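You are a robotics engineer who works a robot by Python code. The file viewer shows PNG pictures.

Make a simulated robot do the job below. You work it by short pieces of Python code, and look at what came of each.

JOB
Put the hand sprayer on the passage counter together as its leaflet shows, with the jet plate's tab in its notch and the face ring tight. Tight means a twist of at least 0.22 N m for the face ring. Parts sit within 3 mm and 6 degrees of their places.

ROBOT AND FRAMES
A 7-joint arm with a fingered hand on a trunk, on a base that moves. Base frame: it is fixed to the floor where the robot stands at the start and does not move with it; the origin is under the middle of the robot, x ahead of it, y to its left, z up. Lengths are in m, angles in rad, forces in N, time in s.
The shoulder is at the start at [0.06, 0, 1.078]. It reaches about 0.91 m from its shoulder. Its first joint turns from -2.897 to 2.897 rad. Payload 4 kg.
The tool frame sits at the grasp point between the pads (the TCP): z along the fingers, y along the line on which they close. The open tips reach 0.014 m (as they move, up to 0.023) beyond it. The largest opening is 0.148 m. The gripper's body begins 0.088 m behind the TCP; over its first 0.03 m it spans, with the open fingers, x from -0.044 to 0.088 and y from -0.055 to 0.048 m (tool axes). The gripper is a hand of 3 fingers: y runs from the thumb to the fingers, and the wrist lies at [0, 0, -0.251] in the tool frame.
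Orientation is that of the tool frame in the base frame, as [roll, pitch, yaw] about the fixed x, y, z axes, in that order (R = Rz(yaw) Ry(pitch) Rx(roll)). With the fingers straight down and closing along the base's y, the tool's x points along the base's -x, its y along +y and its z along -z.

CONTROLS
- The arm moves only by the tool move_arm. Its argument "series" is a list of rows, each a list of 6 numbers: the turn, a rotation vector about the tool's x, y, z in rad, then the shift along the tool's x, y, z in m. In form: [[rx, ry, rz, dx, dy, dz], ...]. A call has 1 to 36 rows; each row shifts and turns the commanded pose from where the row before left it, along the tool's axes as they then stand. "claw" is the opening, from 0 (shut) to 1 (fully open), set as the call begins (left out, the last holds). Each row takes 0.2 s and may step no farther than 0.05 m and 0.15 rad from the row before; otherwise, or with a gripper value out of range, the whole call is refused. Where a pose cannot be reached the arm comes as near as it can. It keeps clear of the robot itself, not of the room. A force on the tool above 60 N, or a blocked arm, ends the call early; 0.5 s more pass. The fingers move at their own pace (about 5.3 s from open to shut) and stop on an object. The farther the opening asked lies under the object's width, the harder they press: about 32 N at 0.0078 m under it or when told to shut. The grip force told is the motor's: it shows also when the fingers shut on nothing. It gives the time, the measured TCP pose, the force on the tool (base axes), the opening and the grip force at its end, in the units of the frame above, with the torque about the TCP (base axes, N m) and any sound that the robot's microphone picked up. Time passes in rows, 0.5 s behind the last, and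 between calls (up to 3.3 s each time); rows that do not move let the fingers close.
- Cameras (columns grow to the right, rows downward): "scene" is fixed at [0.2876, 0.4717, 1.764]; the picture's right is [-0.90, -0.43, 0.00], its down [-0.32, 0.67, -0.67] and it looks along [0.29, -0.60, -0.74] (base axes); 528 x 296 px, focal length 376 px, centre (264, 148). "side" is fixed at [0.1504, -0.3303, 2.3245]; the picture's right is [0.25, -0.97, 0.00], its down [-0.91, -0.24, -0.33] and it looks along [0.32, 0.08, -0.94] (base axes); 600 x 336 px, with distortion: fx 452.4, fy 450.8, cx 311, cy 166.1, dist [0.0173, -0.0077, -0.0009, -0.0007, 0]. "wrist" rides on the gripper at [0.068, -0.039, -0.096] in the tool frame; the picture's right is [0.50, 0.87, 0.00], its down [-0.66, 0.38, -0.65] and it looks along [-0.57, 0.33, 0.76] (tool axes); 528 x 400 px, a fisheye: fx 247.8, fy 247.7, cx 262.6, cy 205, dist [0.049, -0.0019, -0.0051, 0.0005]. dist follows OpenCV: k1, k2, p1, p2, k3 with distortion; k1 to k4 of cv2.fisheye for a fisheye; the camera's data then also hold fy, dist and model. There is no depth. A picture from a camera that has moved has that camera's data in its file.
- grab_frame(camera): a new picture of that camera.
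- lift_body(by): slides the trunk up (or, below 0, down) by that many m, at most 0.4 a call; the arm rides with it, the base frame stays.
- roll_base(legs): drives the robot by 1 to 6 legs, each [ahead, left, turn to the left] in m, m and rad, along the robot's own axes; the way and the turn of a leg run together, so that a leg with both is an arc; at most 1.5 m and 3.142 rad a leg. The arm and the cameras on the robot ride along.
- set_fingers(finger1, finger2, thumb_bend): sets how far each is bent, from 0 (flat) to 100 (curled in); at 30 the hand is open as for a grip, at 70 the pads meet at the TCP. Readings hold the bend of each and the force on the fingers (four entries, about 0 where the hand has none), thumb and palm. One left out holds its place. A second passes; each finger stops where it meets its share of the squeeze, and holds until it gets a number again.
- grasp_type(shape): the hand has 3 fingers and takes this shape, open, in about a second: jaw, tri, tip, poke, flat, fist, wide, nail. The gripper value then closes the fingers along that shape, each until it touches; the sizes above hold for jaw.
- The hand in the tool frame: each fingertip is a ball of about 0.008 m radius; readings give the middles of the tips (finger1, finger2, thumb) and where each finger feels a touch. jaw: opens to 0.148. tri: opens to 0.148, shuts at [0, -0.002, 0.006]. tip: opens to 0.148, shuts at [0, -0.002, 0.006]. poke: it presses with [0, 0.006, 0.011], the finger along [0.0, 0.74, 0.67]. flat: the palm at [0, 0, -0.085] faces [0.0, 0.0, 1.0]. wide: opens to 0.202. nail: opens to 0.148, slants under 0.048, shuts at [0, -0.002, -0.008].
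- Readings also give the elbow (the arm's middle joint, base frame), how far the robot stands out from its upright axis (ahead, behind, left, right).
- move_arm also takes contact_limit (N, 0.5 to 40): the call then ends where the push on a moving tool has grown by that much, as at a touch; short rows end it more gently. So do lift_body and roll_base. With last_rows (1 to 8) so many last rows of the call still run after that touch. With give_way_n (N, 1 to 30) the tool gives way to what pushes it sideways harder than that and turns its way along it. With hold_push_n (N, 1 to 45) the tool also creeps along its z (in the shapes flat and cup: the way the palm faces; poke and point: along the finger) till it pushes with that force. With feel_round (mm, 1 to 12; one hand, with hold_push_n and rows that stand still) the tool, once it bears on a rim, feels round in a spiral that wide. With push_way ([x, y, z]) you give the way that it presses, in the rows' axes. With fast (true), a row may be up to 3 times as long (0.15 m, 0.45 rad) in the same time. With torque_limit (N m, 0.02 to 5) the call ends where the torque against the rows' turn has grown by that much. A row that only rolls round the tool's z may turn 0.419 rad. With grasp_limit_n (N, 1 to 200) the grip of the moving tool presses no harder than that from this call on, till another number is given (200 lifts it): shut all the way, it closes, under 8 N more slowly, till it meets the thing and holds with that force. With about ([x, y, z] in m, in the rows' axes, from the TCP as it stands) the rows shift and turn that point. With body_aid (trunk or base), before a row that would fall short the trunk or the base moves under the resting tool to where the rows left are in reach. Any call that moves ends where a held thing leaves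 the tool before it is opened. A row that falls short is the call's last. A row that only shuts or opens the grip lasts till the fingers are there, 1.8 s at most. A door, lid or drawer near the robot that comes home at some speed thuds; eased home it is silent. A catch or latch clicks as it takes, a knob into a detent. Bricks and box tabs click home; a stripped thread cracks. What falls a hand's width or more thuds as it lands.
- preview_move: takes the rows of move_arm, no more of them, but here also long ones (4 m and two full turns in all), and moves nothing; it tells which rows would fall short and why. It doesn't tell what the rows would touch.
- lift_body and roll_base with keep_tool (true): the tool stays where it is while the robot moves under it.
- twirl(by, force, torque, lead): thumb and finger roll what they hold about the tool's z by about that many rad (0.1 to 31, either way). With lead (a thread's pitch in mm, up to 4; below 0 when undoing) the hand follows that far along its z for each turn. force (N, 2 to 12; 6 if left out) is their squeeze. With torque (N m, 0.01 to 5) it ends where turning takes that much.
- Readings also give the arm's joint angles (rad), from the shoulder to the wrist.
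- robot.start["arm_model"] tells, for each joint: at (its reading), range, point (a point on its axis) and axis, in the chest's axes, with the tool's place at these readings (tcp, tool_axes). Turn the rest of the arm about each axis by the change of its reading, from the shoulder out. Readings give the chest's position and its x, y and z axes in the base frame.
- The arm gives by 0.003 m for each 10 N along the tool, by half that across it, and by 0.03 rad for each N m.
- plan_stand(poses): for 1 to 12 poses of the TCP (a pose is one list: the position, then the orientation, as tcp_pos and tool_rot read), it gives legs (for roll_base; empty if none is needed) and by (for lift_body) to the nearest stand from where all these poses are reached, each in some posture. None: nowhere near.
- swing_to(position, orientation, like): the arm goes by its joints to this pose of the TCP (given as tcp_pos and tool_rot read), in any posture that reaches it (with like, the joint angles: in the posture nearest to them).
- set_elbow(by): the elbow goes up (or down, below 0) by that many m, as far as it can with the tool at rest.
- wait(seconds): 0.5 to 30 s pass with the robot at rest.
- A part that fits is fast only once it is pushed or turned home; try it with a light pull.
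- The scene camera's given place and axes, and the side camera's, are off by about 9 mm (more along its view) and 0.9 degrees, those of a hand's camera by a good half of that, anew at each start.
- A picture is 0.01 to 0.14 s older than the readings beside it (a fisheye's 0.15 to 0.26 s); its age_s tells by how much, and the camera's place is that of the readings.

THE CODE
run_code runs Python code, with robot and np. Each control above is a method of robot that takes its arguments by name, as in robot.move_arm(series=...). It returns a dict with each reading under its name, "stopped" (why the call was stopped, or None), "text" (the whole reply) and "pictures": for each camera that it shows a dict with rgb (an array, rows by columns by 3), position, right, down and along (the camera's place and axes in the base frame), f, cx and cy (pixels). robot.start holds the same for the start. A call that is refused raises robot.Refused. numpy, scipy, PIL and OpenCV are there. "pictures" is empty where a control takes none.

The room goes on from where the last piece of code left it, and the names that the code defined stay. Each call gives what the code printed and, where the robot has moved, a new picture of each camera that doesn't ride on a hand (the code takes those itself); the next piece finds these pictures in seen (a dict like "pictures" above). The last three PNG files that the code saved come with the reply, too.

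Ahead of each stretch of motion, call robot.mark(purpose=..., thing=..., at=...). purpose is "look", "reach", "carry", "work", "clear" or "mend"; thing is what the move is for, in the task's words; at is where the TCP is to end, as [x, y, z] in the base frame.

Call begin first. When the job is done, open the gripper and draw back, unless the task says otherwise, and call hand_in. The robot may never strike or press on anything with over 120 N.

Request:
begin()

```text
The code runs in /workdir/runs/start0.
clock: 0.0
tcp_pos: [0.2269, -0.2453, 1.1205]
tool_rot: [3.141, 0.0, -3.141]
contact_force: [0.6, -0.1, 0.1]
moment: [0.02, 0.01, 0.03]
finger_gap: 0.1479
finger_force: 0.1
shape: jaw
bend: [30.0, 30.0, 30.0]
finger forces: [0.1, 0.0, 0.1, 0.1, 0.0, 0.0]
fingertips: [[0.0719, 0.0415, 0.0063], [-0.0715, 0.0409, 0.0049], [0.0002, -0.0823, 0.005]]
joint angles: [0.175, -0.244, -0.663, 2.004, -0.154, 1.335, -2.358]
elbow: [0.005, -0.0128, 1.4088]
trunk travel left (down, up): [-0.513, 0.077]
robot x, y, heading: [0.0015, -0.0003, -0.003]
stands out: [0.31, 0.285, 0.323, 0.336]
chest position: [-0.0002, -0.0001, 1.0765]
chest axes: [[1.0, 0.0, 0.0], [0.0, 1.0, 0.0], [0.0, 0.0, 1.0]]
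at 0 s; pictures: scene, side
```

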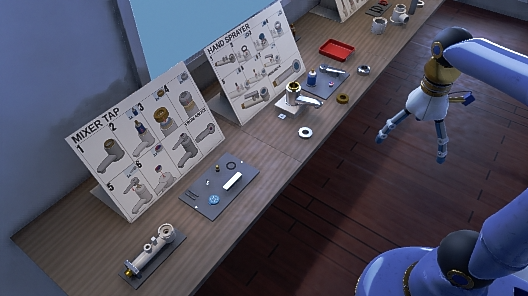

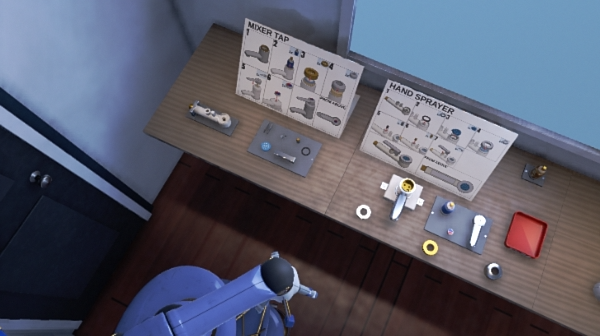

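```python
from PIL import Image
import cv2
print({k:v for k,v in robot.start.items() if k not in ('pictures',)})
for k,p in robot.start['pictures'].items():
    print(k,{a:b for a,b in p.items() if a!='rgb'})
def save(p,name,scale=2,box=None):
    a=p['rgb'] if isinstance(p,dict) else p
    im=Image.fromarray(np.asarray(a).astype(np.uint8))
    if box: im=im.crop(box)
    im=im.resize((int(im.width*scale),int(im.height*scale)),Image.LANCZOS)
    im.save(name)
save(robot.start['pictures']['scene'],'scene.png',3)
save(robot.start['pictures']['side'],'side.png',3)
r=robot.grab_frame(camera='wrist')
print(r.keys())
w=r['pictures']['wrist']
print({a:b for a,b in w.items() if a!='rgb'})
save(w,'wrist.png',2)
```

```text
{'stopped': None, 'text': 'clock: 0.0\ntcp_pos: [0.2269, -0.2453, 1.1205]\ntool_rot: [3.141, 0.0, -3.141]\ncontact_force: [0.6, -0.1, 0.1]\nmoment: [0.02, 0.01, 0.03]\nfinger_gap: 0.1479\nfinger_force: 0.1\nshape: jaw\nbend: [30.0, 30.0, 30.0]\nfinger forces: [0.1, 0.0, 0.1, 0.1, 0.0, 0.0]\nfingertips: [[0.0719, 0.0415, 0.0063], [-0.0715, 0.0409, 0.0049], [0.0002, -0.0823, 0.005]]\njoint angles: [0.175, -0.244, -0.663, 2.004, -0.154, 1.335, -2.358]\nelbow: [0.005, -0.0128, 1.4088]\ntrunk travel left (down, up): [-0.513, 0.077]\nrobot x, y, heading: [0.0015, -0.0003, -0.003]\nstands out: [0.31, 0.285, 0.323, 0.336]\nchest position: [-0.0002, -0.0001, 1.0765]\nchest axes: [[1.0, 0.0, 0.0], [0.0, 1.0, 0.0], [0.0, 0.0, 1.0]]', 'clock': 0.0, 'tcp_pos': [0.2269, -0.2453, 1.1205], 'tool_rot': [3.141, 0.0, -3.141], 'contact_force': [0.6, -0.1, 0.1], 'moment': [0.02, 0.01, 0.03], 'finger_gap': 0.1479, 'finger_force': 0.1, 'shape': 'jaw', 'bend': [30.0, 30.0, 30.0], 'finger forces': [0.1, 0.0, 0.1, 0.1, 0.0, 0.0], 'fingertips': [[0.0719, 0.0415, 0.0063], [-0.0715, 0.0409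, 0.0049], [0.0002, -0.0823, 0.005]], 'joint angles': [0.175, -0.244, -0.663, 2.004, -0.154, 1.335, -2.358], 'elbow': [0.005, -0.0128, 1.4088], 'trunk travel left (down, up)': [-0.513, 0.077], 'robot x, y, heading': [0.0015, -0.0003, -0.003], 'stands out': [0.31, 0.285, 0.323, 0.336], 'chest position': [-0.0002, -0.0001, 1.0765], 'chest axes': [[1.0, 0.0, 0.0], [0.0, 1.0, 0.0], [0.0, 0.0, 1.0]], 'arm_model': {'at': [0.17418, -0.24504, -0.6634, 2.00311, -0.15429, 1.33588, -2.35759], 'range': [[-2.86234, 2.86234], [-1.46608, 2.05949], [-2.56563, 2.56563], [0.03491, 2.56563], [-2.86234, 2.86234], [-2.00713, 2.00713], [-3.00197, 3.00197]], 'point': [[0.06, 0.0, -0.1617], [0.06, 0.0, 0.0002], [0.0359, 0.0042, 0.0982], [0.0032, -0.0129, 0.3337], [0.0762, -0.094, 0.3447], [0.2273, -0.2455, 0.2935], [0.2272, -0.2455, 0.2235]], 'axis': [[0.0, 0.0, -1.0], [0.1733, 0.9849, 0.0], [-0.2389, 0.042, 0.9701], [0.7249, 0.6724, 0.1494], [0.6867, -0.6886, -0.2329], [0.7081, 0.7062, -0.0001], [-0.0001, 0.0, -1.0]], 'slides': [False, False, False, False, False, False, False], 'tcp': [0.2272, -0.2455, 0.0428], 'tool_axes': [[-1.0, -0.0001, 0.0001], [-0.0001, 1.0, 0.0], [-0.0001, 0.0, -1.0]]}}
scene {'position': array([0.2876, 0.4717, 1.764 ]), 'right': array([-0.9012, -0.4334,  0.    ]), 'down': array([-0.3214,  0.6683, -0.6708]), 'along': array([ 0.2907, -0.6046, -0.7416]), 'f': 375.7, 'cx': 264.0, 'cy': 148.0, 'age_s': 0.082}
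wrist {'position': array([ 0.1598, -0.2847,  1.2156]), 'right': array([-4.988e-01,  8.667e-01, -2.000e-04]), 'down': array([0.6563, 0.3778, 0.6532]), 'along': array([ 0.5662,  0.3256, -0.7572]), 'f': 247.8, 'cx': 262.6, 'cy': 205.0, 'fy': 247.7, 'dist': array([ 0.049 , -0.0019, -0.0051,  0.0005]), 'model': 'fisheye', 'age_s': 0.194}
side {'position': array([ 0.1504, -0.3303,  2.3245]), 'right': array([ 0.2527, -0.9675,  0.    ]), 'down': array([-0.9119, -0.2382, -0.3342]), 'along': array([ 0.3233,  0.0844, -0.9425]), 'f': 452.4, 'cx': 311.0, 'cy': 166.1, 'fy': 450.8, 'dist': array([ 0.0173, -0.0077, -0.0009, -0.0007,  0.    ]), 'model': 'radial', 'age_s': 0.039}
dict_keys(['stopped', 'text', 'taken', 'pictures'])
{'position': array([ 0.1598, -0.2847,  1.2156]), 'right': array([-4.988e-01,  8.667e-01, -2.000e-04]), 'down': array([0.6563, 0.3778, 0.6532]), 'along': array([ 0.5662,  0.3256, -0.7572]), 'f': 247.8, 'cx': 262.6, 'cy': 205.0, 'fy': 247.7, 'dist': array([ 0.049 , -0.0019, -0.0051,  0.0005]), 'model': 'fisheye', 'age_s': 0.194}
at 0 s; pictures: scene.png, side.png, wrist.png
```

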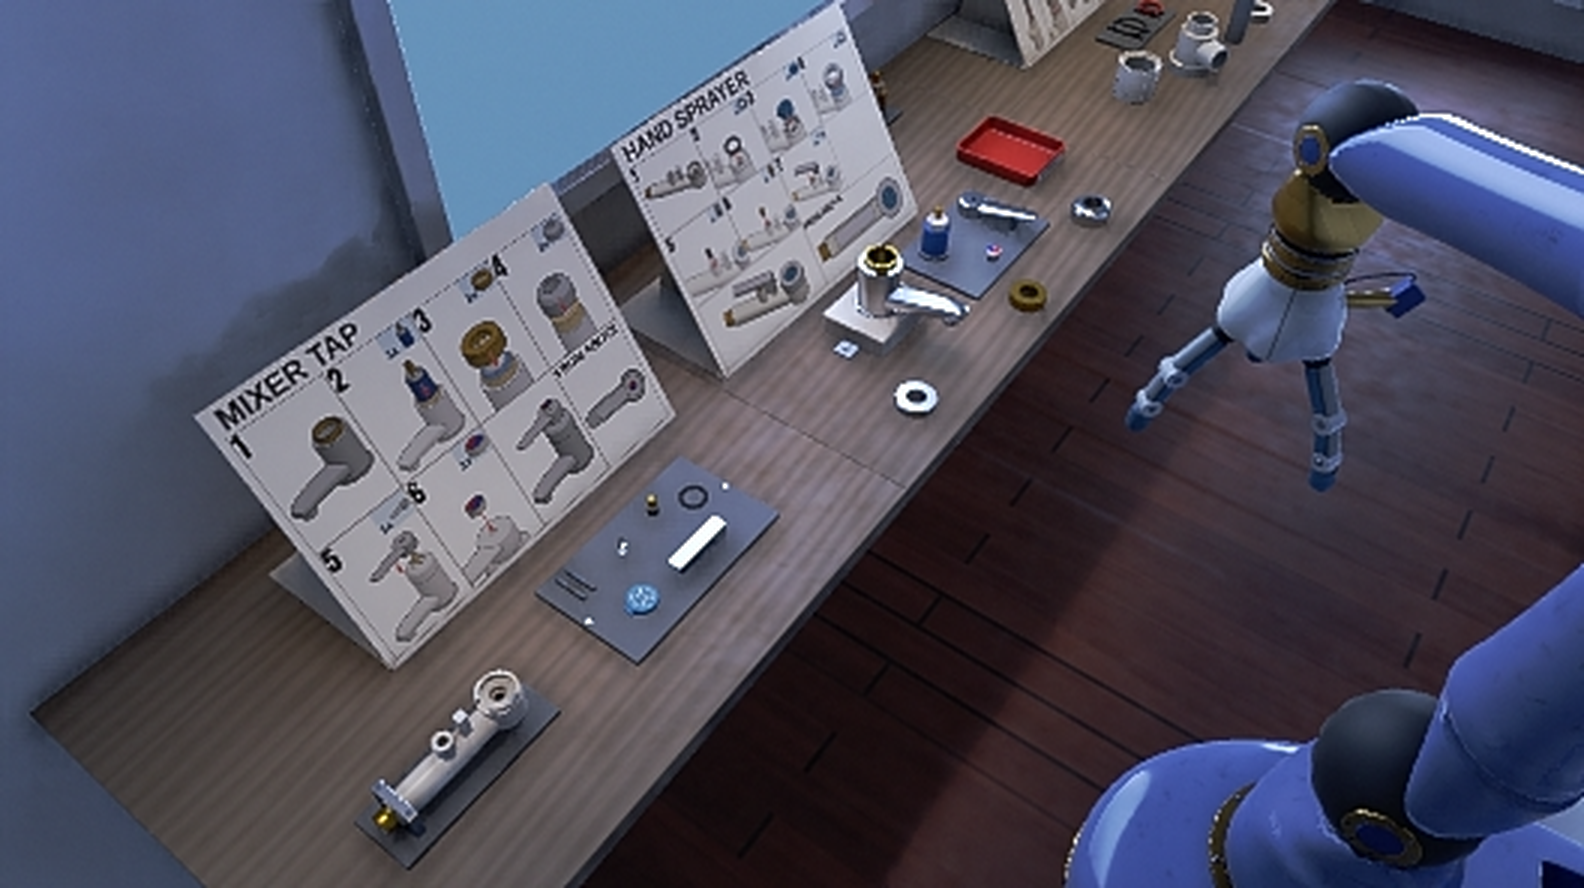

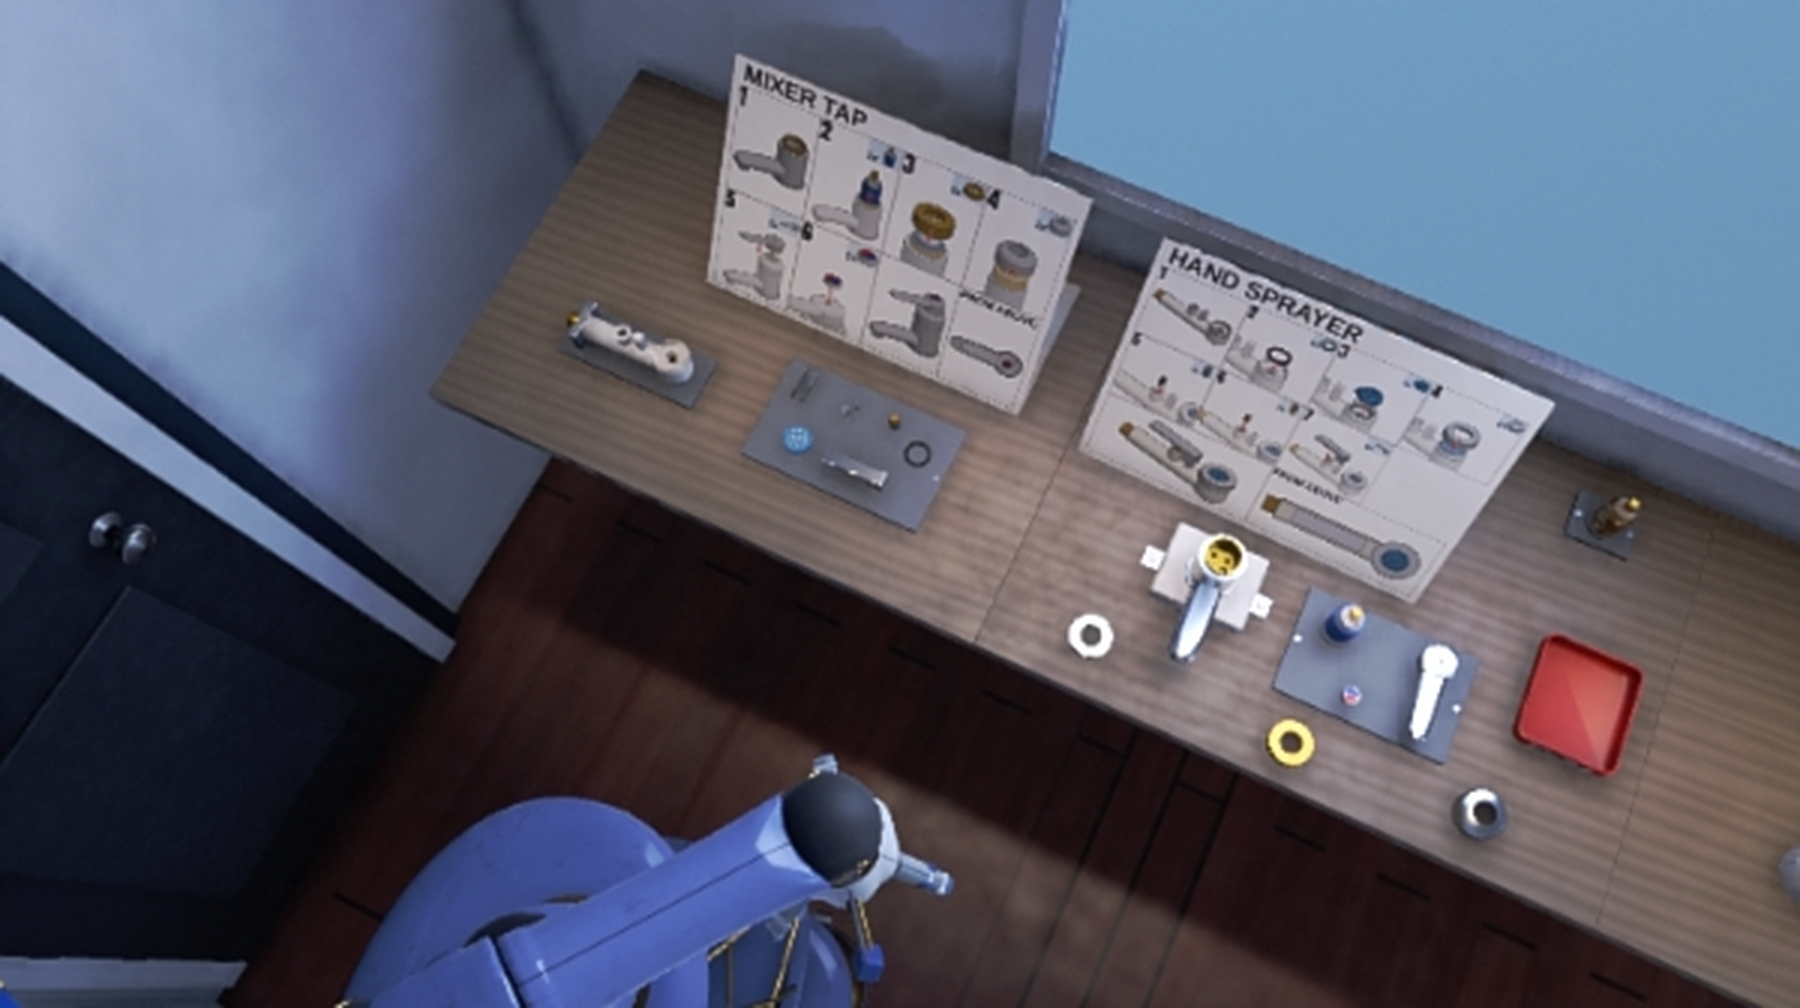

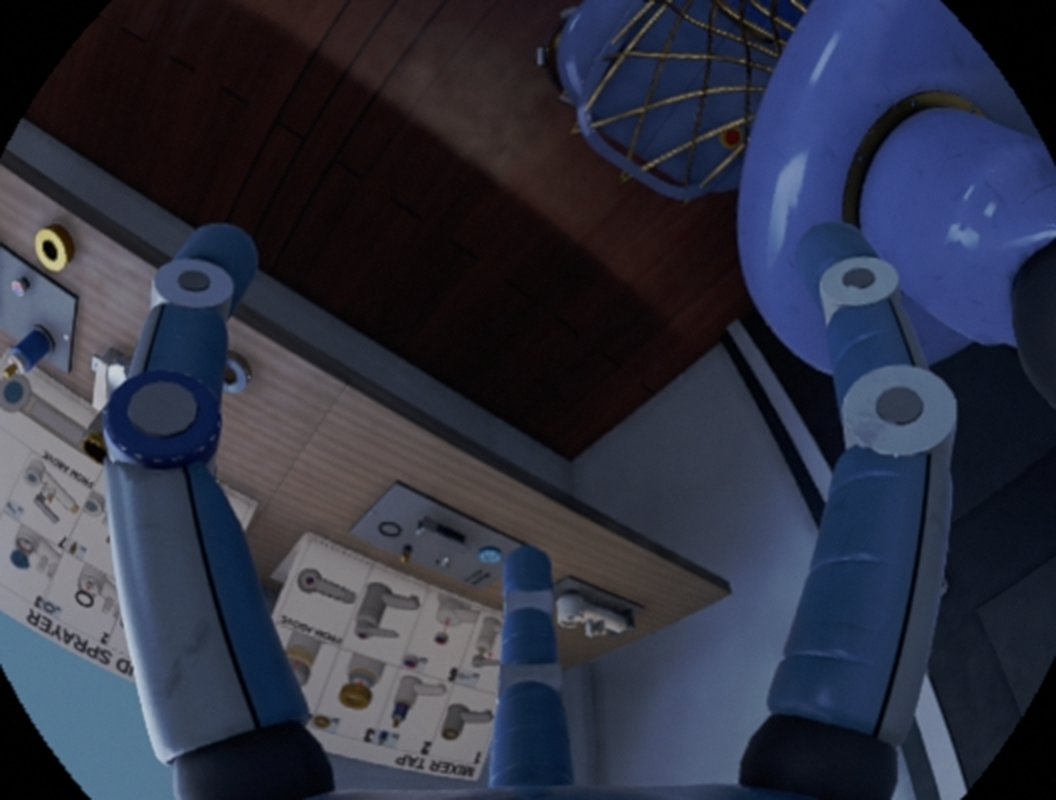

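```python
def grab(cam,n=1):
    acc=None
    for i in range(n):
        p=robot.grab_frame(camera=cam)['pictures'][cam]
        a=np.asarray(p['rgb']).astype(float)
        acc=a if acc is None else acc+a
    p=dict(p); p['rgb']=np.clip(acc/n+0.5,0,255).astype(np.uint8)
    return p
S0=grab('scene',8); D0=grab('side',8); W0=grab('wrist',8)
save(D0,'a.png',7,(350,70,530,210))
save(S0,'b.png',8,(195,0,315,135))
save(S0,'c.png',7,(110,140,270,296))
```

```text
at 0 s; pictures: a.png, b.png, c.png
```

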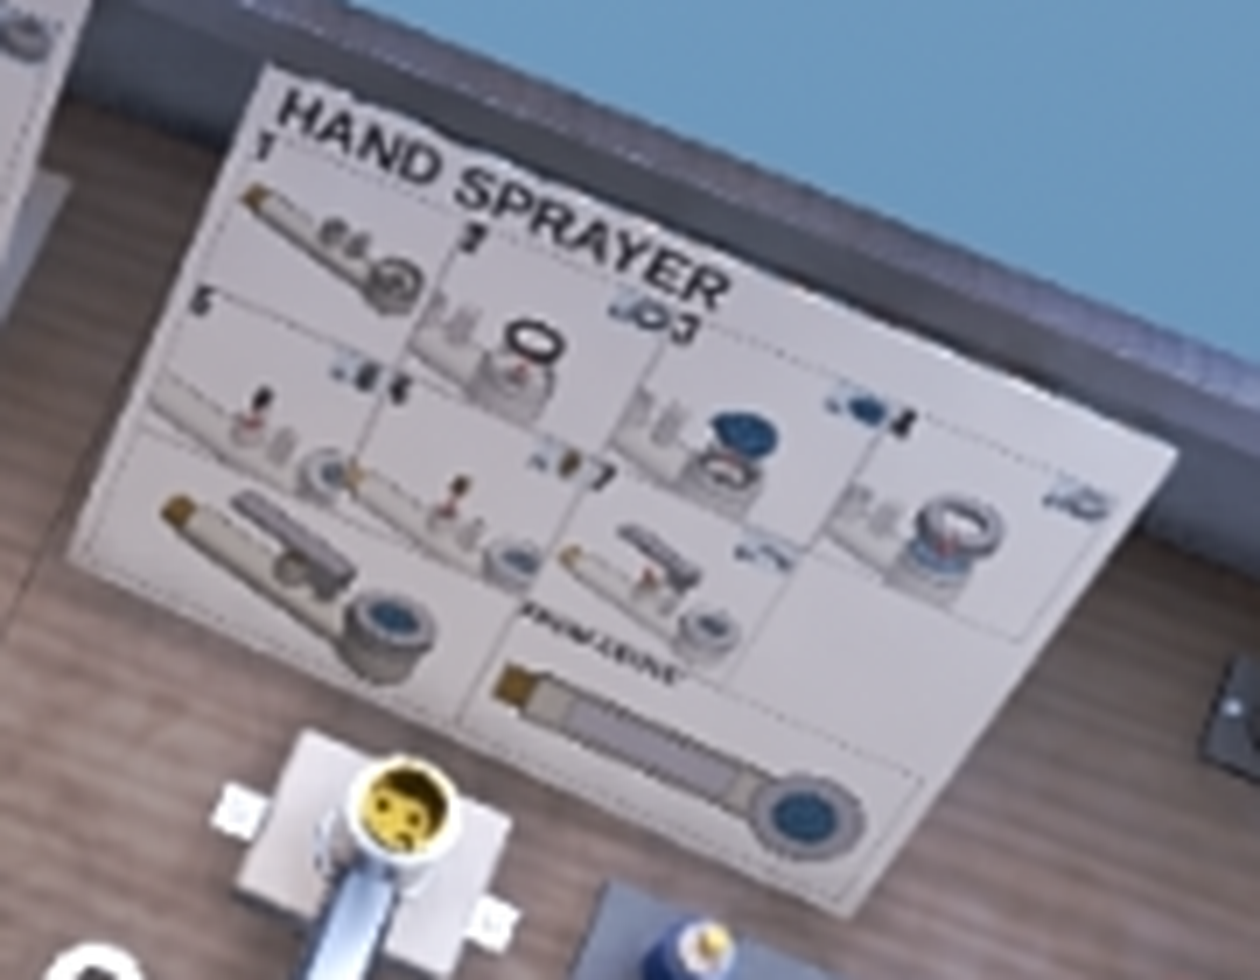

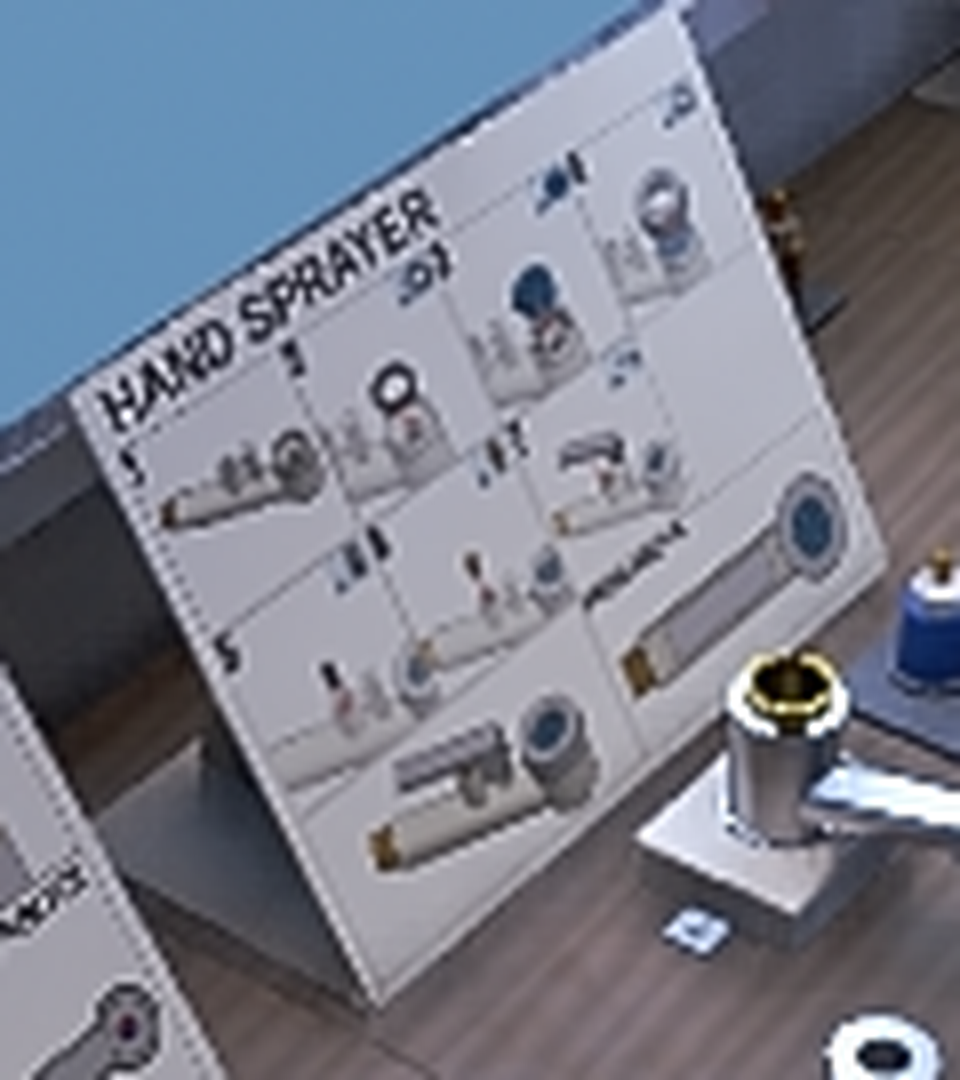

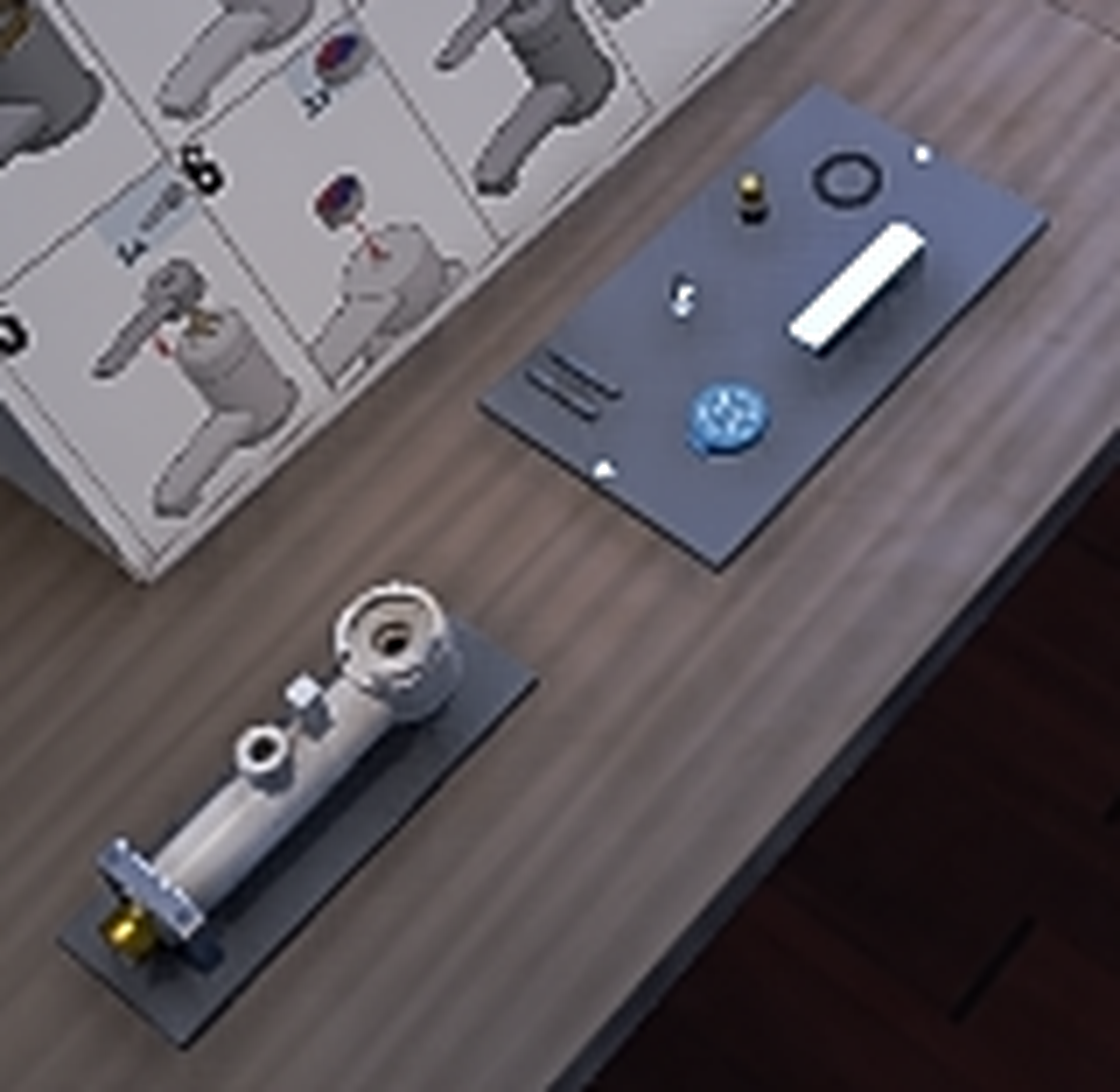

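```python
from scipy.spatial.transform import Rotation as Rot
from scipy.optimize import least_squares
def Rcam(p):
    M=np.array([p['right'],p['down'],p['along']],float).T
    U,_,V=np.linalg.svd(M); return U@V
def Kof(p): return np.array([[p['f'],0,p['cx']],[0,p.get('fy',p['f']),p['cy']],[0,0,1.]])
def ray(p,u,v):
    pts=np.array([[[u,v]]],float); m=p.get('model')
    if m=='fisheye':
        x=(u-p['cx'])/p['f']; y=(v-p['cy'])/p['fy']; td=np.hypot(x,y); k=p['dist']; t=td
        for i in range(20):
            f=t*(1+k[0]*t**2+k[1]*t**4+k[2]*t**6+k[3]*t**8)-td
            t-=f/(1+3*k[0]*t**2+5*k[1]*t**4+7*k[2]*t**6+9*k[3]*t**8)
        d=np.array([np.sin(t)*x/max(td,1e-9),np.sin(t)*y/max(td,1e-9),np.cos(t)])
    elif m=='radial':
        q=cv2.undistortPoints(pts,Kof(p),np.array(p['dist']))[0,0]; d=np.array([q[0],q[1],1])
    else: d=np.array([(u-p['cx'])/p['f'],(v-p['cy'])/p['f'],1])
    d=Rcam(p)@d
    return np.array(p['position'],float),d/np.linalg.norm(d)
def proj(p,X):
    X=np.atleast_2d(np.array(X,float)); c=(X-np.array(p['position']))@Rcam(p); m=p.get('model')
    if m=='fisheye':
        r=np.hypot(c[:,0],c[:,1]); t=np.arctan2(r,c[:,2]); k=p['dist']
        td=t*(1+k[0]*t**2+k[1]*t**4+k[2]*t**6+k[3]*t**8)
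        x=c[:,0]/np.maximum(r,1e-12)*td; y=c[:,1]/np.maximum(r,1e-12)*td
    else:
        x=c[:,0]/c[:,2]; y=c[:,1]/c[:,2]
        if m=='radial':
            k1,k2,p1,p2,k3=p['dist']; r2=x*x+y*y; s=1+k1*r2+k2*r2*r2+k3*r2**3
            x,y=x*s+2*p1*x*y+p2*(r2+2*x*x), y*s+p1*(r2+2*y*y)+2*p2*x*y
    return np.stack([x*p['f']+p['cx'],y*p.get('fy',p['f'])+p['cy']],1)
def tri(obs):
    A=np.zeros((3,3));b=np.zeros(3);rs=[]
    for p,u,v in obs:
        o,d=ray(p,u,v); P=np.eye(3)-np.outer(d,d); A+=P; b+=P@o; rs.append((o,P))
    X=np.linalg.solve(A,b)
    return X,[round(float(np.linalg.norm(P@(X-o))),4) for o,P in rs]
def onz(p,u,v,z):
    o,d=ray(p,u,v); return o+d*(z-o[2])/d[2]
np.set_printoptions(precision=4,suppress=True)
save(D0,'a.png',8,(175,85,335,185))
save(D0,'b.png',8,(340,160,520,290))
save(W0,'c.png',7,(165,230,335,330))
```

```text
at 0 s; pictures: a.png, b.png, c.png
```

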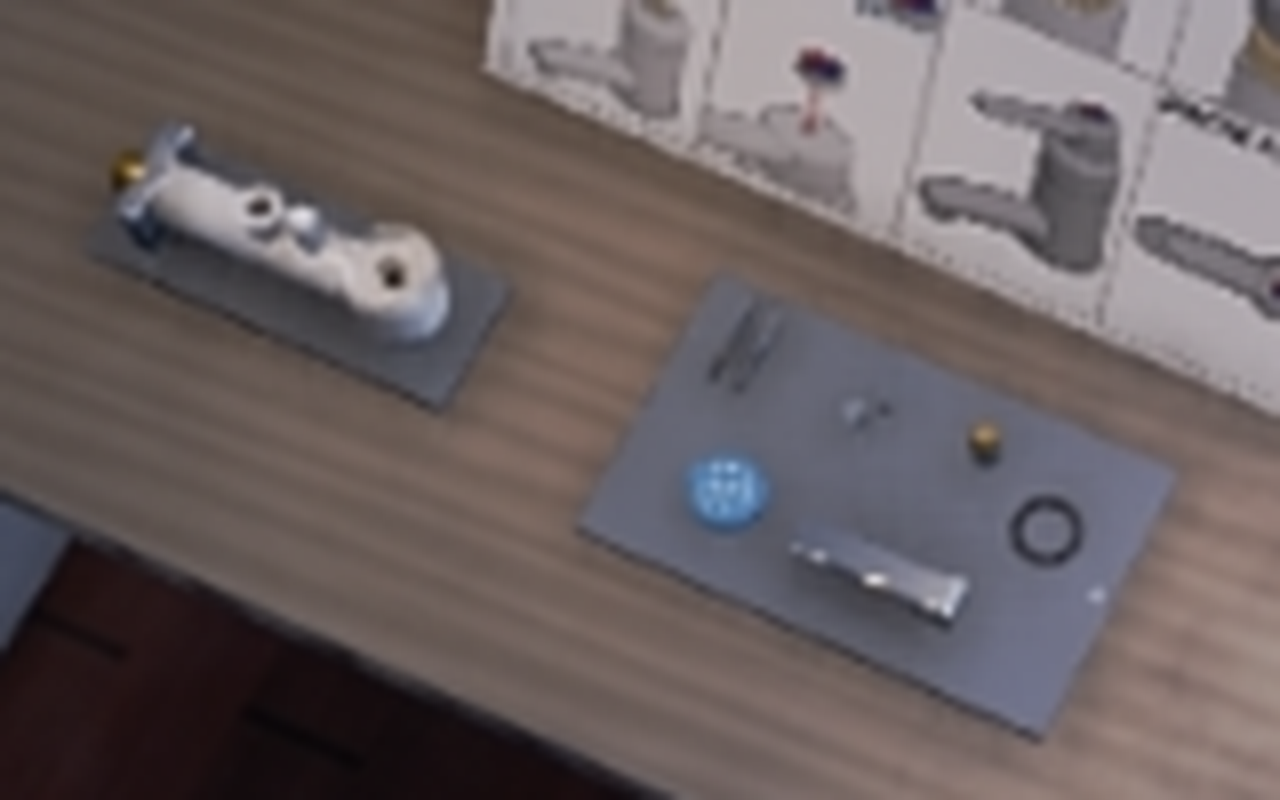

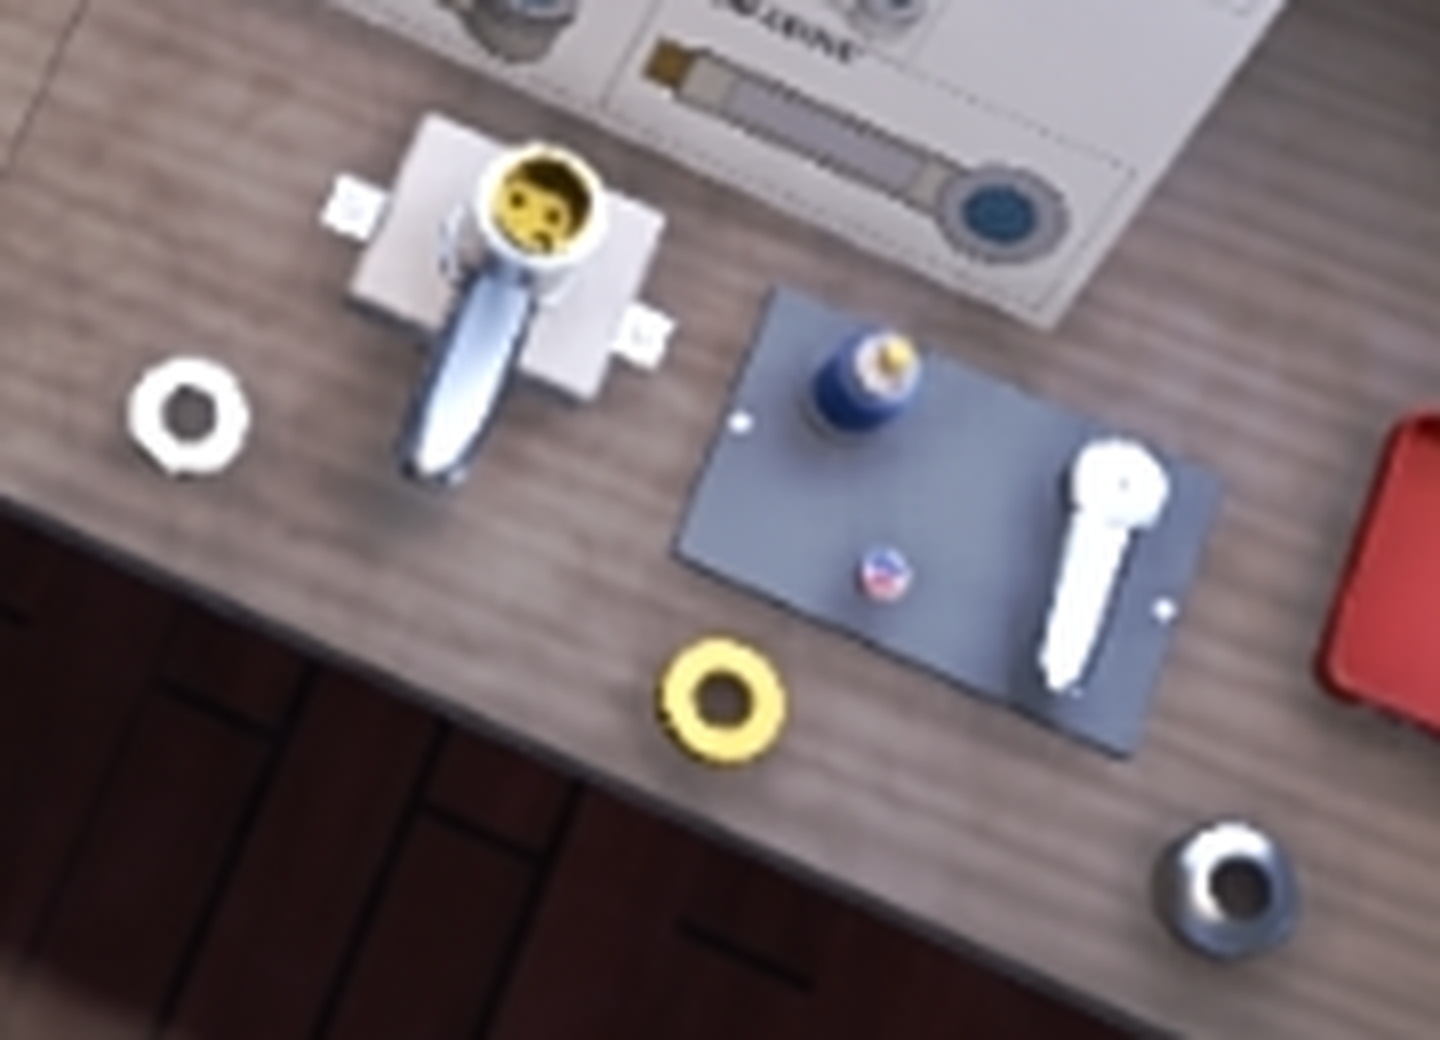

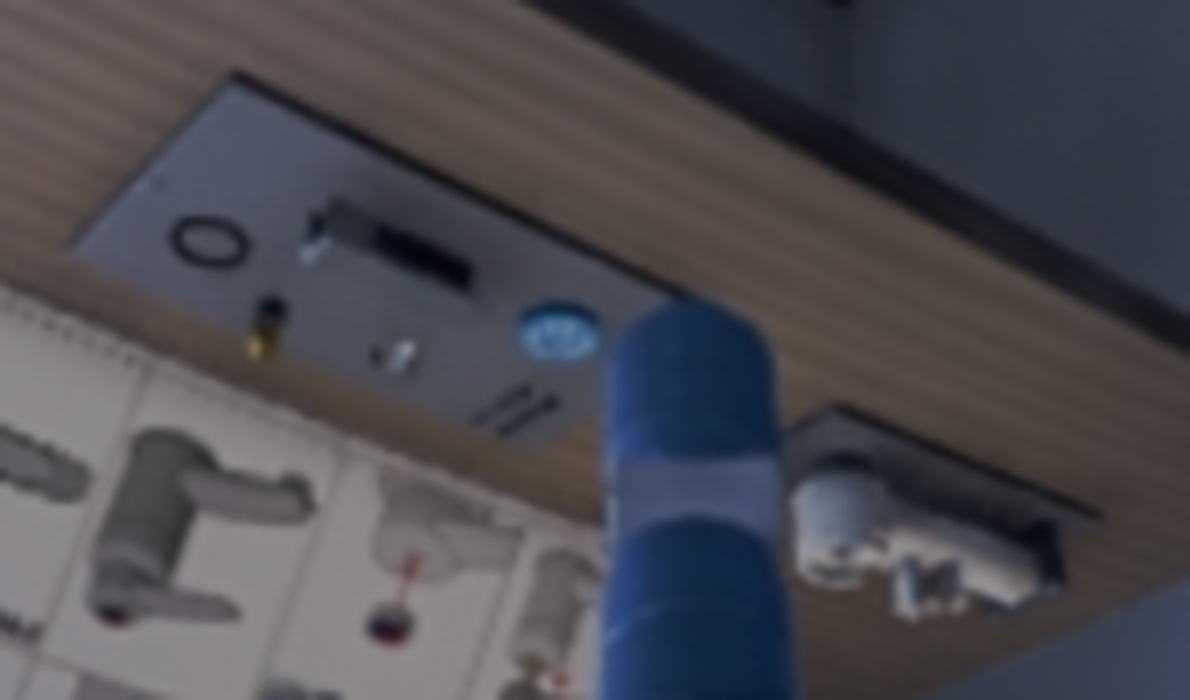

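```python
sc=lambda x,y:(S0,110+x/7,140+y/7)
sd=lambda x,y:(D0,175+x/8,85+y/8)
wr=lambda x,y:(W0,165+x/7,230+y/7)
F0={'trayA':[sc(820,85),sd(1177,470),wr(72,250)],'trayB':[sc(1048,215),sd(1040,738),wr(236,77)],'trayC':[sc(718,567),sd(579,527)],'trayD':[sc(478,405),sd(724,270)],
'oring':[sc(847,181),sd(1047,530),wr(209,241)],'plate':[sc(728,414),sd(726,490),wr(559,335)],'plunger':[sc(750,185),sd(985,438),wr(261,347)],
'spring':[sc(683,297),sd(856,411),wr(400,355)],'head':[sc(393,632),sd(393,268)],'boss':[sc(262,748),sd(262,207)],'post':[sc(304,692),sd(303,218)],
'bpB':[sc(538,680),sd(440,408),wr(838,410)],'bpC':[sc(183,1046),sd(86,250),wr(1102,518)],
'ring':[(S0,916/3,396/3),(D0,340+189/8,160+415/8)],'nut':[(S0,1028/3,293/3),(D0,340+724/8,160+700/8),(W0,51/2,249/2)],
'leafTL':[(S0,612/3,147/3),(D0,1165/3,238/3)],'leafTR':[(S0,838/3,1/3),(D0,1555/3,404/3)],'leafBL':[(S0,724/3,378/3),(D0,1080/3,449/3)],'leafBR':[(S0,917/3,213/3),(D0,1414/3,602/3)],
'mixTL':[(S0,195/3,414/3),(D0,738/3,54/3)],'mixTR':[(S0,549/3,184/3),(D0,1092/3,199/3)],'mixBL':[(S0,393/3,668/3),(D0,707/3,280/3)],'mixBR':[(S0,676/3,415/3),(D0,1018/3,414/3)],
}
for k,o in F0.items():
    print(k,*tri(o), *(tri(o[:2]) if len(o)>2 else ()))
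```

```text
trayA [ 0.7533 -0.2165  0.836 ] [0.0007, 0.0027, 0.0032] [ 0.7519 -0.214   0.8381] [0.0, 0.0]
trayB [ 0.6194 -0.1918  0.8348] [0.0026, 0.0055, 0.0046] [ 0.617  -0.1876  0.8414] [0.0026, 0.0026]
trayC [0.658  0.0332 0.8433] [0.0008, 0.0008]
trayD [0.7935 0.0076 0.8397] [0.0009, 0.0009]
oring [ 0.7118 -0.1696  0.8378] [0.001, 0.0045, 0.0051] [ 0.7094 -0.1658  0.8416] [0.001, 0.001]
plate [ 0.6916 -0.0301  0.8444] [0.0015, 0.0058, 0.0047] [ 0.6875 -0.0264  0.8539] [0.001, 0.001]
plunger [ 0.7398 -0.1346  0.8583] [0.0012, 0.005, 0.0054] [ 0.737  -0.1307  0.8626] [0.0013, 0.0013]
spring [ 0.7426 -0.0759  0.8424] [0.0011, 0.0067, 0.0058] [ 0.7377 -0.071   0.8526] [0.0, 0.0]
head [0.7336 0.1341 0.8955] [0.0011, 0.0011]
boss [0.7441 0.1958 0.9032] [0.0009, 0.0009]
post [0.7401 0.1741 0.9111] [0.0011, 0.0011]
bpB [0.6989 0.1062 0.8363] [0.002, 0.0054, 0.0039] [0.6943 0.1084 0.8474] [0.0001, 0.0001]
bpC [0.7315 0.2837 0.8369] [0.0035, 0.0063, 0.0039] [0.7248 0.2835 0.8533] [0.0007, 0.0007]
ring [ 0.5498 -0.4098  0.8398] [0.0037, 0.0037]
nut [ 0.4894 -0.6475  0.8406] [0.0064, 0.0053, 0.0058] [ 0.4904 -0.6488  0.8326] [0.0045, 0.0045]
leafTL [ 0.9109 -0.3799  1.0885] [0.0017, 0.0017]
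leafTR [ 0.83   -0.7919  1.0814] [0.0006, 0.0006]
leafBL [ 0.7692 -0.3488  0.8303] [0.002, 0.002]
leafBR [ 0.6853 -0.7593  0.8215] [0.0025, 0.0025]
mixTL [1.0075 0.1104 1.0986] [0.0042, 0.0042]
mixTR [ 0.9368 -0.2971  1.0869] [0.003, 0.003]
mixBL [0.8589 0.1395 0.851 ] [0.0015, 0.0015]
mixBR [ 0.7897 -0.2679  0.8359] [0.0002, 0.0002]
at 0 s; pictures: none, as the robot has not moved
```

```python
for uv in [(431/3,393/3),(977/3,638/3),(1500/3,880/3)]:
    print(onz(D0,*uv,0.832))
poses=[[0.71,-0.168,0.84,np.pi,0,np.pi],[0.734,0.134,0.90,np.pi,0,np.pi],[0.744,0.21,0.96,np.pi,0,np.pi/2],[0.55,-0.41,0.84,np.pi,0,np.pi],[0.744,0.21,0.99,np.pi,0,np.pi]]
print(robot.plan_stand(poses=poses)['text'])
save(D0,'a.png',5,(100,230,340,336))
save(W0,'b.png',4,(250,0,528,200))
save(S0,'c.png',5,(340,180,528,296))
```

```text
[0.6402 0.4181 0.832 ]
[ 0.5129 -0.2868  0.832 ]
[ 0.3977 -0.8859  0.832 ]
legs: [[0.225, 0.0, 0.0]]
by: 0.0
at 0 s; pictures: scene, side, a.png, b.png, c.png
```

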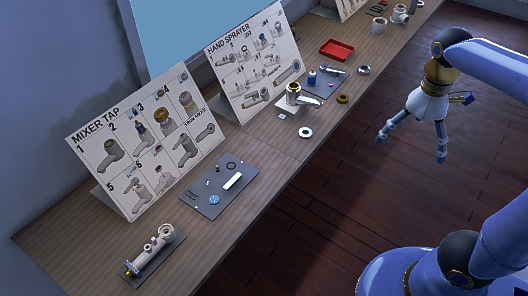

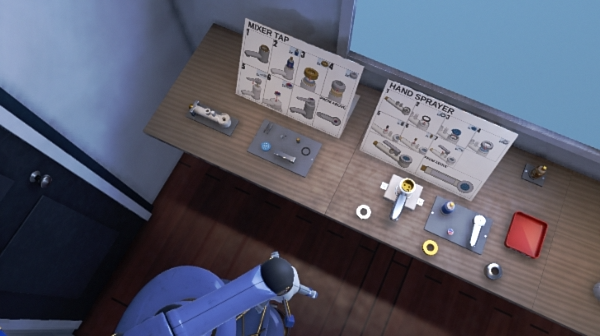

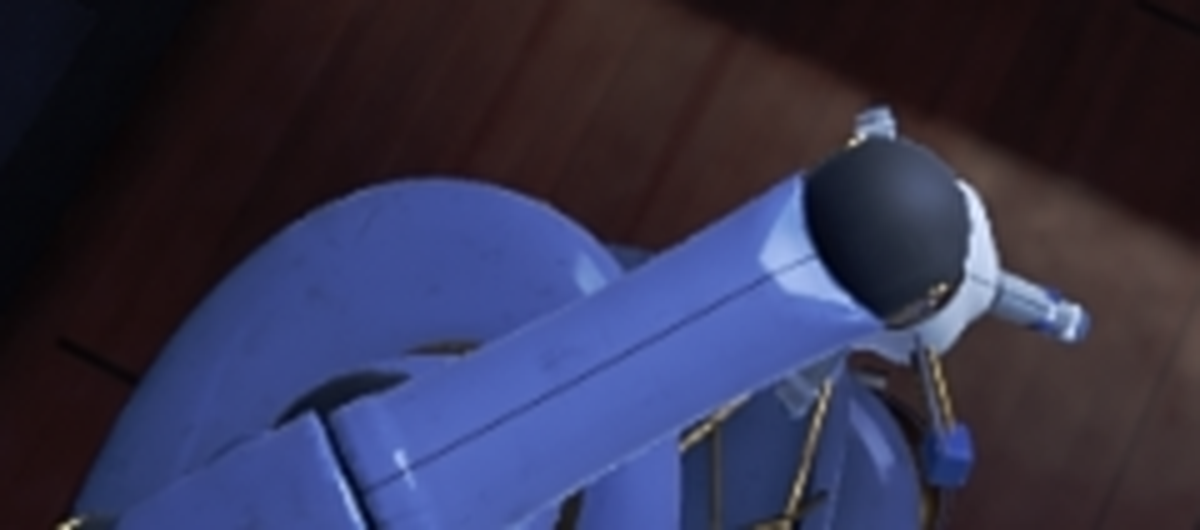

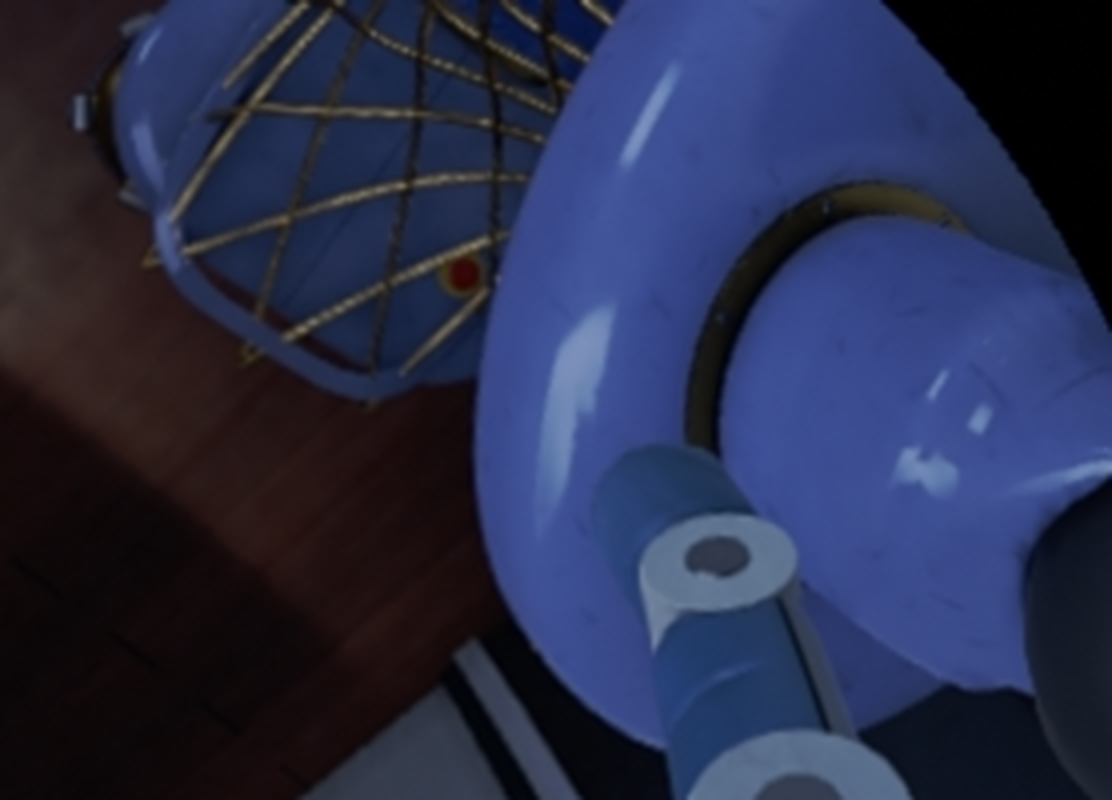

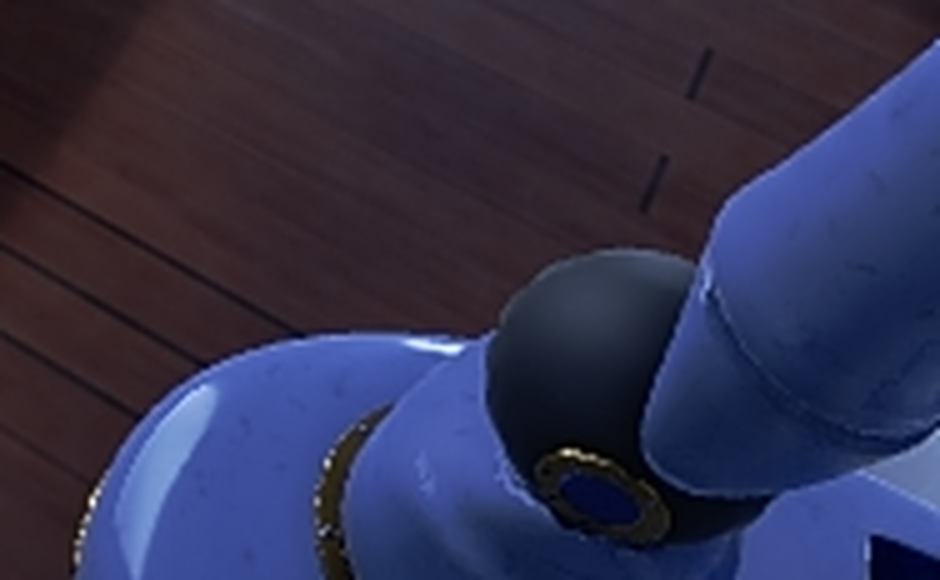

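```python
LOG=[]; last=robot.start
def Rt(r): return Rot.from_euler('xyz',r['tool_rot']).as_matrix()
def Rdown(deg): return Rot.from_euler('xyz',[np.pi,0,np.radians(deg)]).as_matrix()
def show(r,full=False):
    global last
    last=r; LOG.append({k:v for k,v in r.items() if k!='pictures'})
    if full: print(r['text']); return
    R=Rt(r)
    print('t',r['clock'],'stop',r['stopped'],'| pos',r['tcp_pos'],'yaw %.1f'%np.degrees(np.arctan2(R[1,0],R[0,0])),'z',R[:,2].round(3),'| F',r['contact_force'],'M',r['moment'],'| gap',r['finger_gap'],'gf',r['finger_force'],r['finger forces'])
    std={'stopped','text','pictures','clock','tcp_pos','tool_rot','contact_force','moment','finger_gap','finger_force','shape','bend','finger forces','fingertips','joint angles','elbow','trunk travel left (down, up)','robot x, y, heading','stands out','chest position','chest axes'}
    ex={k:v for k,v in r.items() if k not in std}
    print('   tips',r['fingertips'],'bend',r['bend'],'q',r['joint angles'],ex if ex else '')
def rows_from(poses,p0,R0):
    rows=[];p=np.array(p0,float);R=R0
    for q,Q in poses:
        rows.append(list(Rot.from_matrix(R.T@Q).as_rotvec())+list(R.T@(np.array(q)-p))); p=np.array(q,float);R=Q
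    return [[float(x) for x in r] for r in rows]
def path(p0,R0,pts,R1,step=0.035,rstep=0.13,nmin=2):
    # Bezier through control points, eased in and out
    C=np.array([p0]+[np.array(q,float) for q in pts])
    def bez(t):
        c=C.copy()
        while len(c)>1: c=c[:-1]*(1-t)+c[1:]*t
        return c[0]
    ts=np.linspace(0,1,200); B=np.array([bez(t) for t in ts]); s=np.r_[0,np.cumsum(np.linalg.norm(np.diff(B,axis=0),axis=1))]+ts*1e-9
    rv=Rot.from_matrix(R0.T@R1).as_rotvec()
    for n in range(nmin,37):
        w=np.minimum(1,np.minimum(np.arange(1,n+1),np.arange(n,0,-1))/3.0); w=w/w.sum()
        if w.max()*s[-1]<=step and w.max()*np.linalg.norm(rv)<=rstep: break
    u=np.cumsum(w)
    return [(bez(np.interp(x*s[-1],s,ts)),R0@Rot.from_rotvec(rv*x).as_matrix()) for x in u]
PICS={}
def wpic(name,n=6):
    p=grab('wrist',n); p['r']={k:v for k,v in last.items() if k!='pictures'}; PICS[name]=p; return p
W0['r']={k:v for k,v in robot.start.items() if k!='pictures'}; PICS['w0']=W0
robot.mark(purpose='reach',thing='seal ring of the hand sprayer',at=[0.711,-0.168,0.845])
show(robot.roll_base(legs=[[0.225,0,0]]),True)
wpic('w1')
show(robot.grasp_type(shape='nail'))
rows=rows_from(path(last['tcp_pos'],Rt(last),[[0.62,-0.15,1.07],[0.69,-0.13,0.97]],Rdown(52)),last['tcp_pos'],Rt(last))
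print(len(rows)); print(robot.preview_move(series=rows)['text'])
save(PICS['w1'],'a.png',2.5)
```

```text
clock: 2.1
tcp_pos: [0.4522, -0.2444, 1.1203]
tool_rot: [-3.141, 0.001, -3.135]
contact_force: [-0.5, 0.4, -0.1]
moment: [-0.05, -0.04, 0.05]
finger_gap: 0.1479
finger_force: 0.0
shape: jaw
bend: [30.0, 30.0, 30.0]
finger forces: [0.1, 0.0, 0.0, 0.1, 0.0, 0.0]
fingertips: [[0.0719, 0.0415, 0.0063], [-0.0715, 0.0409, 0.0049], [0.0002, -0.0823, 0.005]]
joint angles: [0.175, -0.244, -0.663, 2.004, -0.155, 1.337, -2.358]
elbow: [0.2259, -0.0136, 1.4099]
trunk travel left (down, up): [-0.513, 0.077]
robot x, y, heading: [0.2242, 0.0003, 0.004]
stands out: [0.31, 0.325, 0.323, 0.336]
chest position: [0.224, -0.0001, 1.0771]
chest axes: [[1.0, 0.0046, 0.0003], [-0.0046, 1.0, 0.0], [-0.0003, 0.0, 1.0]]
t 3.0 stop None | pos [0.4522, -0.2444, 1.1203] yaw -179.6 z [ 0.001 -0.001 -1.   ] | F [0.6, 0.2, 0.3] M [0.0, 0.0, 0.0] | gap 0.1479 gf 0.1 [0.1, 0.0, 0.1, 0.0, 0.0, 0.0]
   tips [[0.0719, 0.0415, 0.0063], [-0.0715, 0.0409, 0.0049], [0.0002, -0.0823, 0.005]] bend [30.0, 30.0, 30.0] q [0.175, -0.244, -0.663, 2.004, -0.154, 1.335, -2.358] 
20
every row is in reach
fingertips at the last pose, as now bent (base frame): [[0.766, -0.099, 0.964], [0.679, -0.211, 0.964], [0.626, -0.079, 0.964]]
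at 3 s; pictures: scene, side, a.png
```

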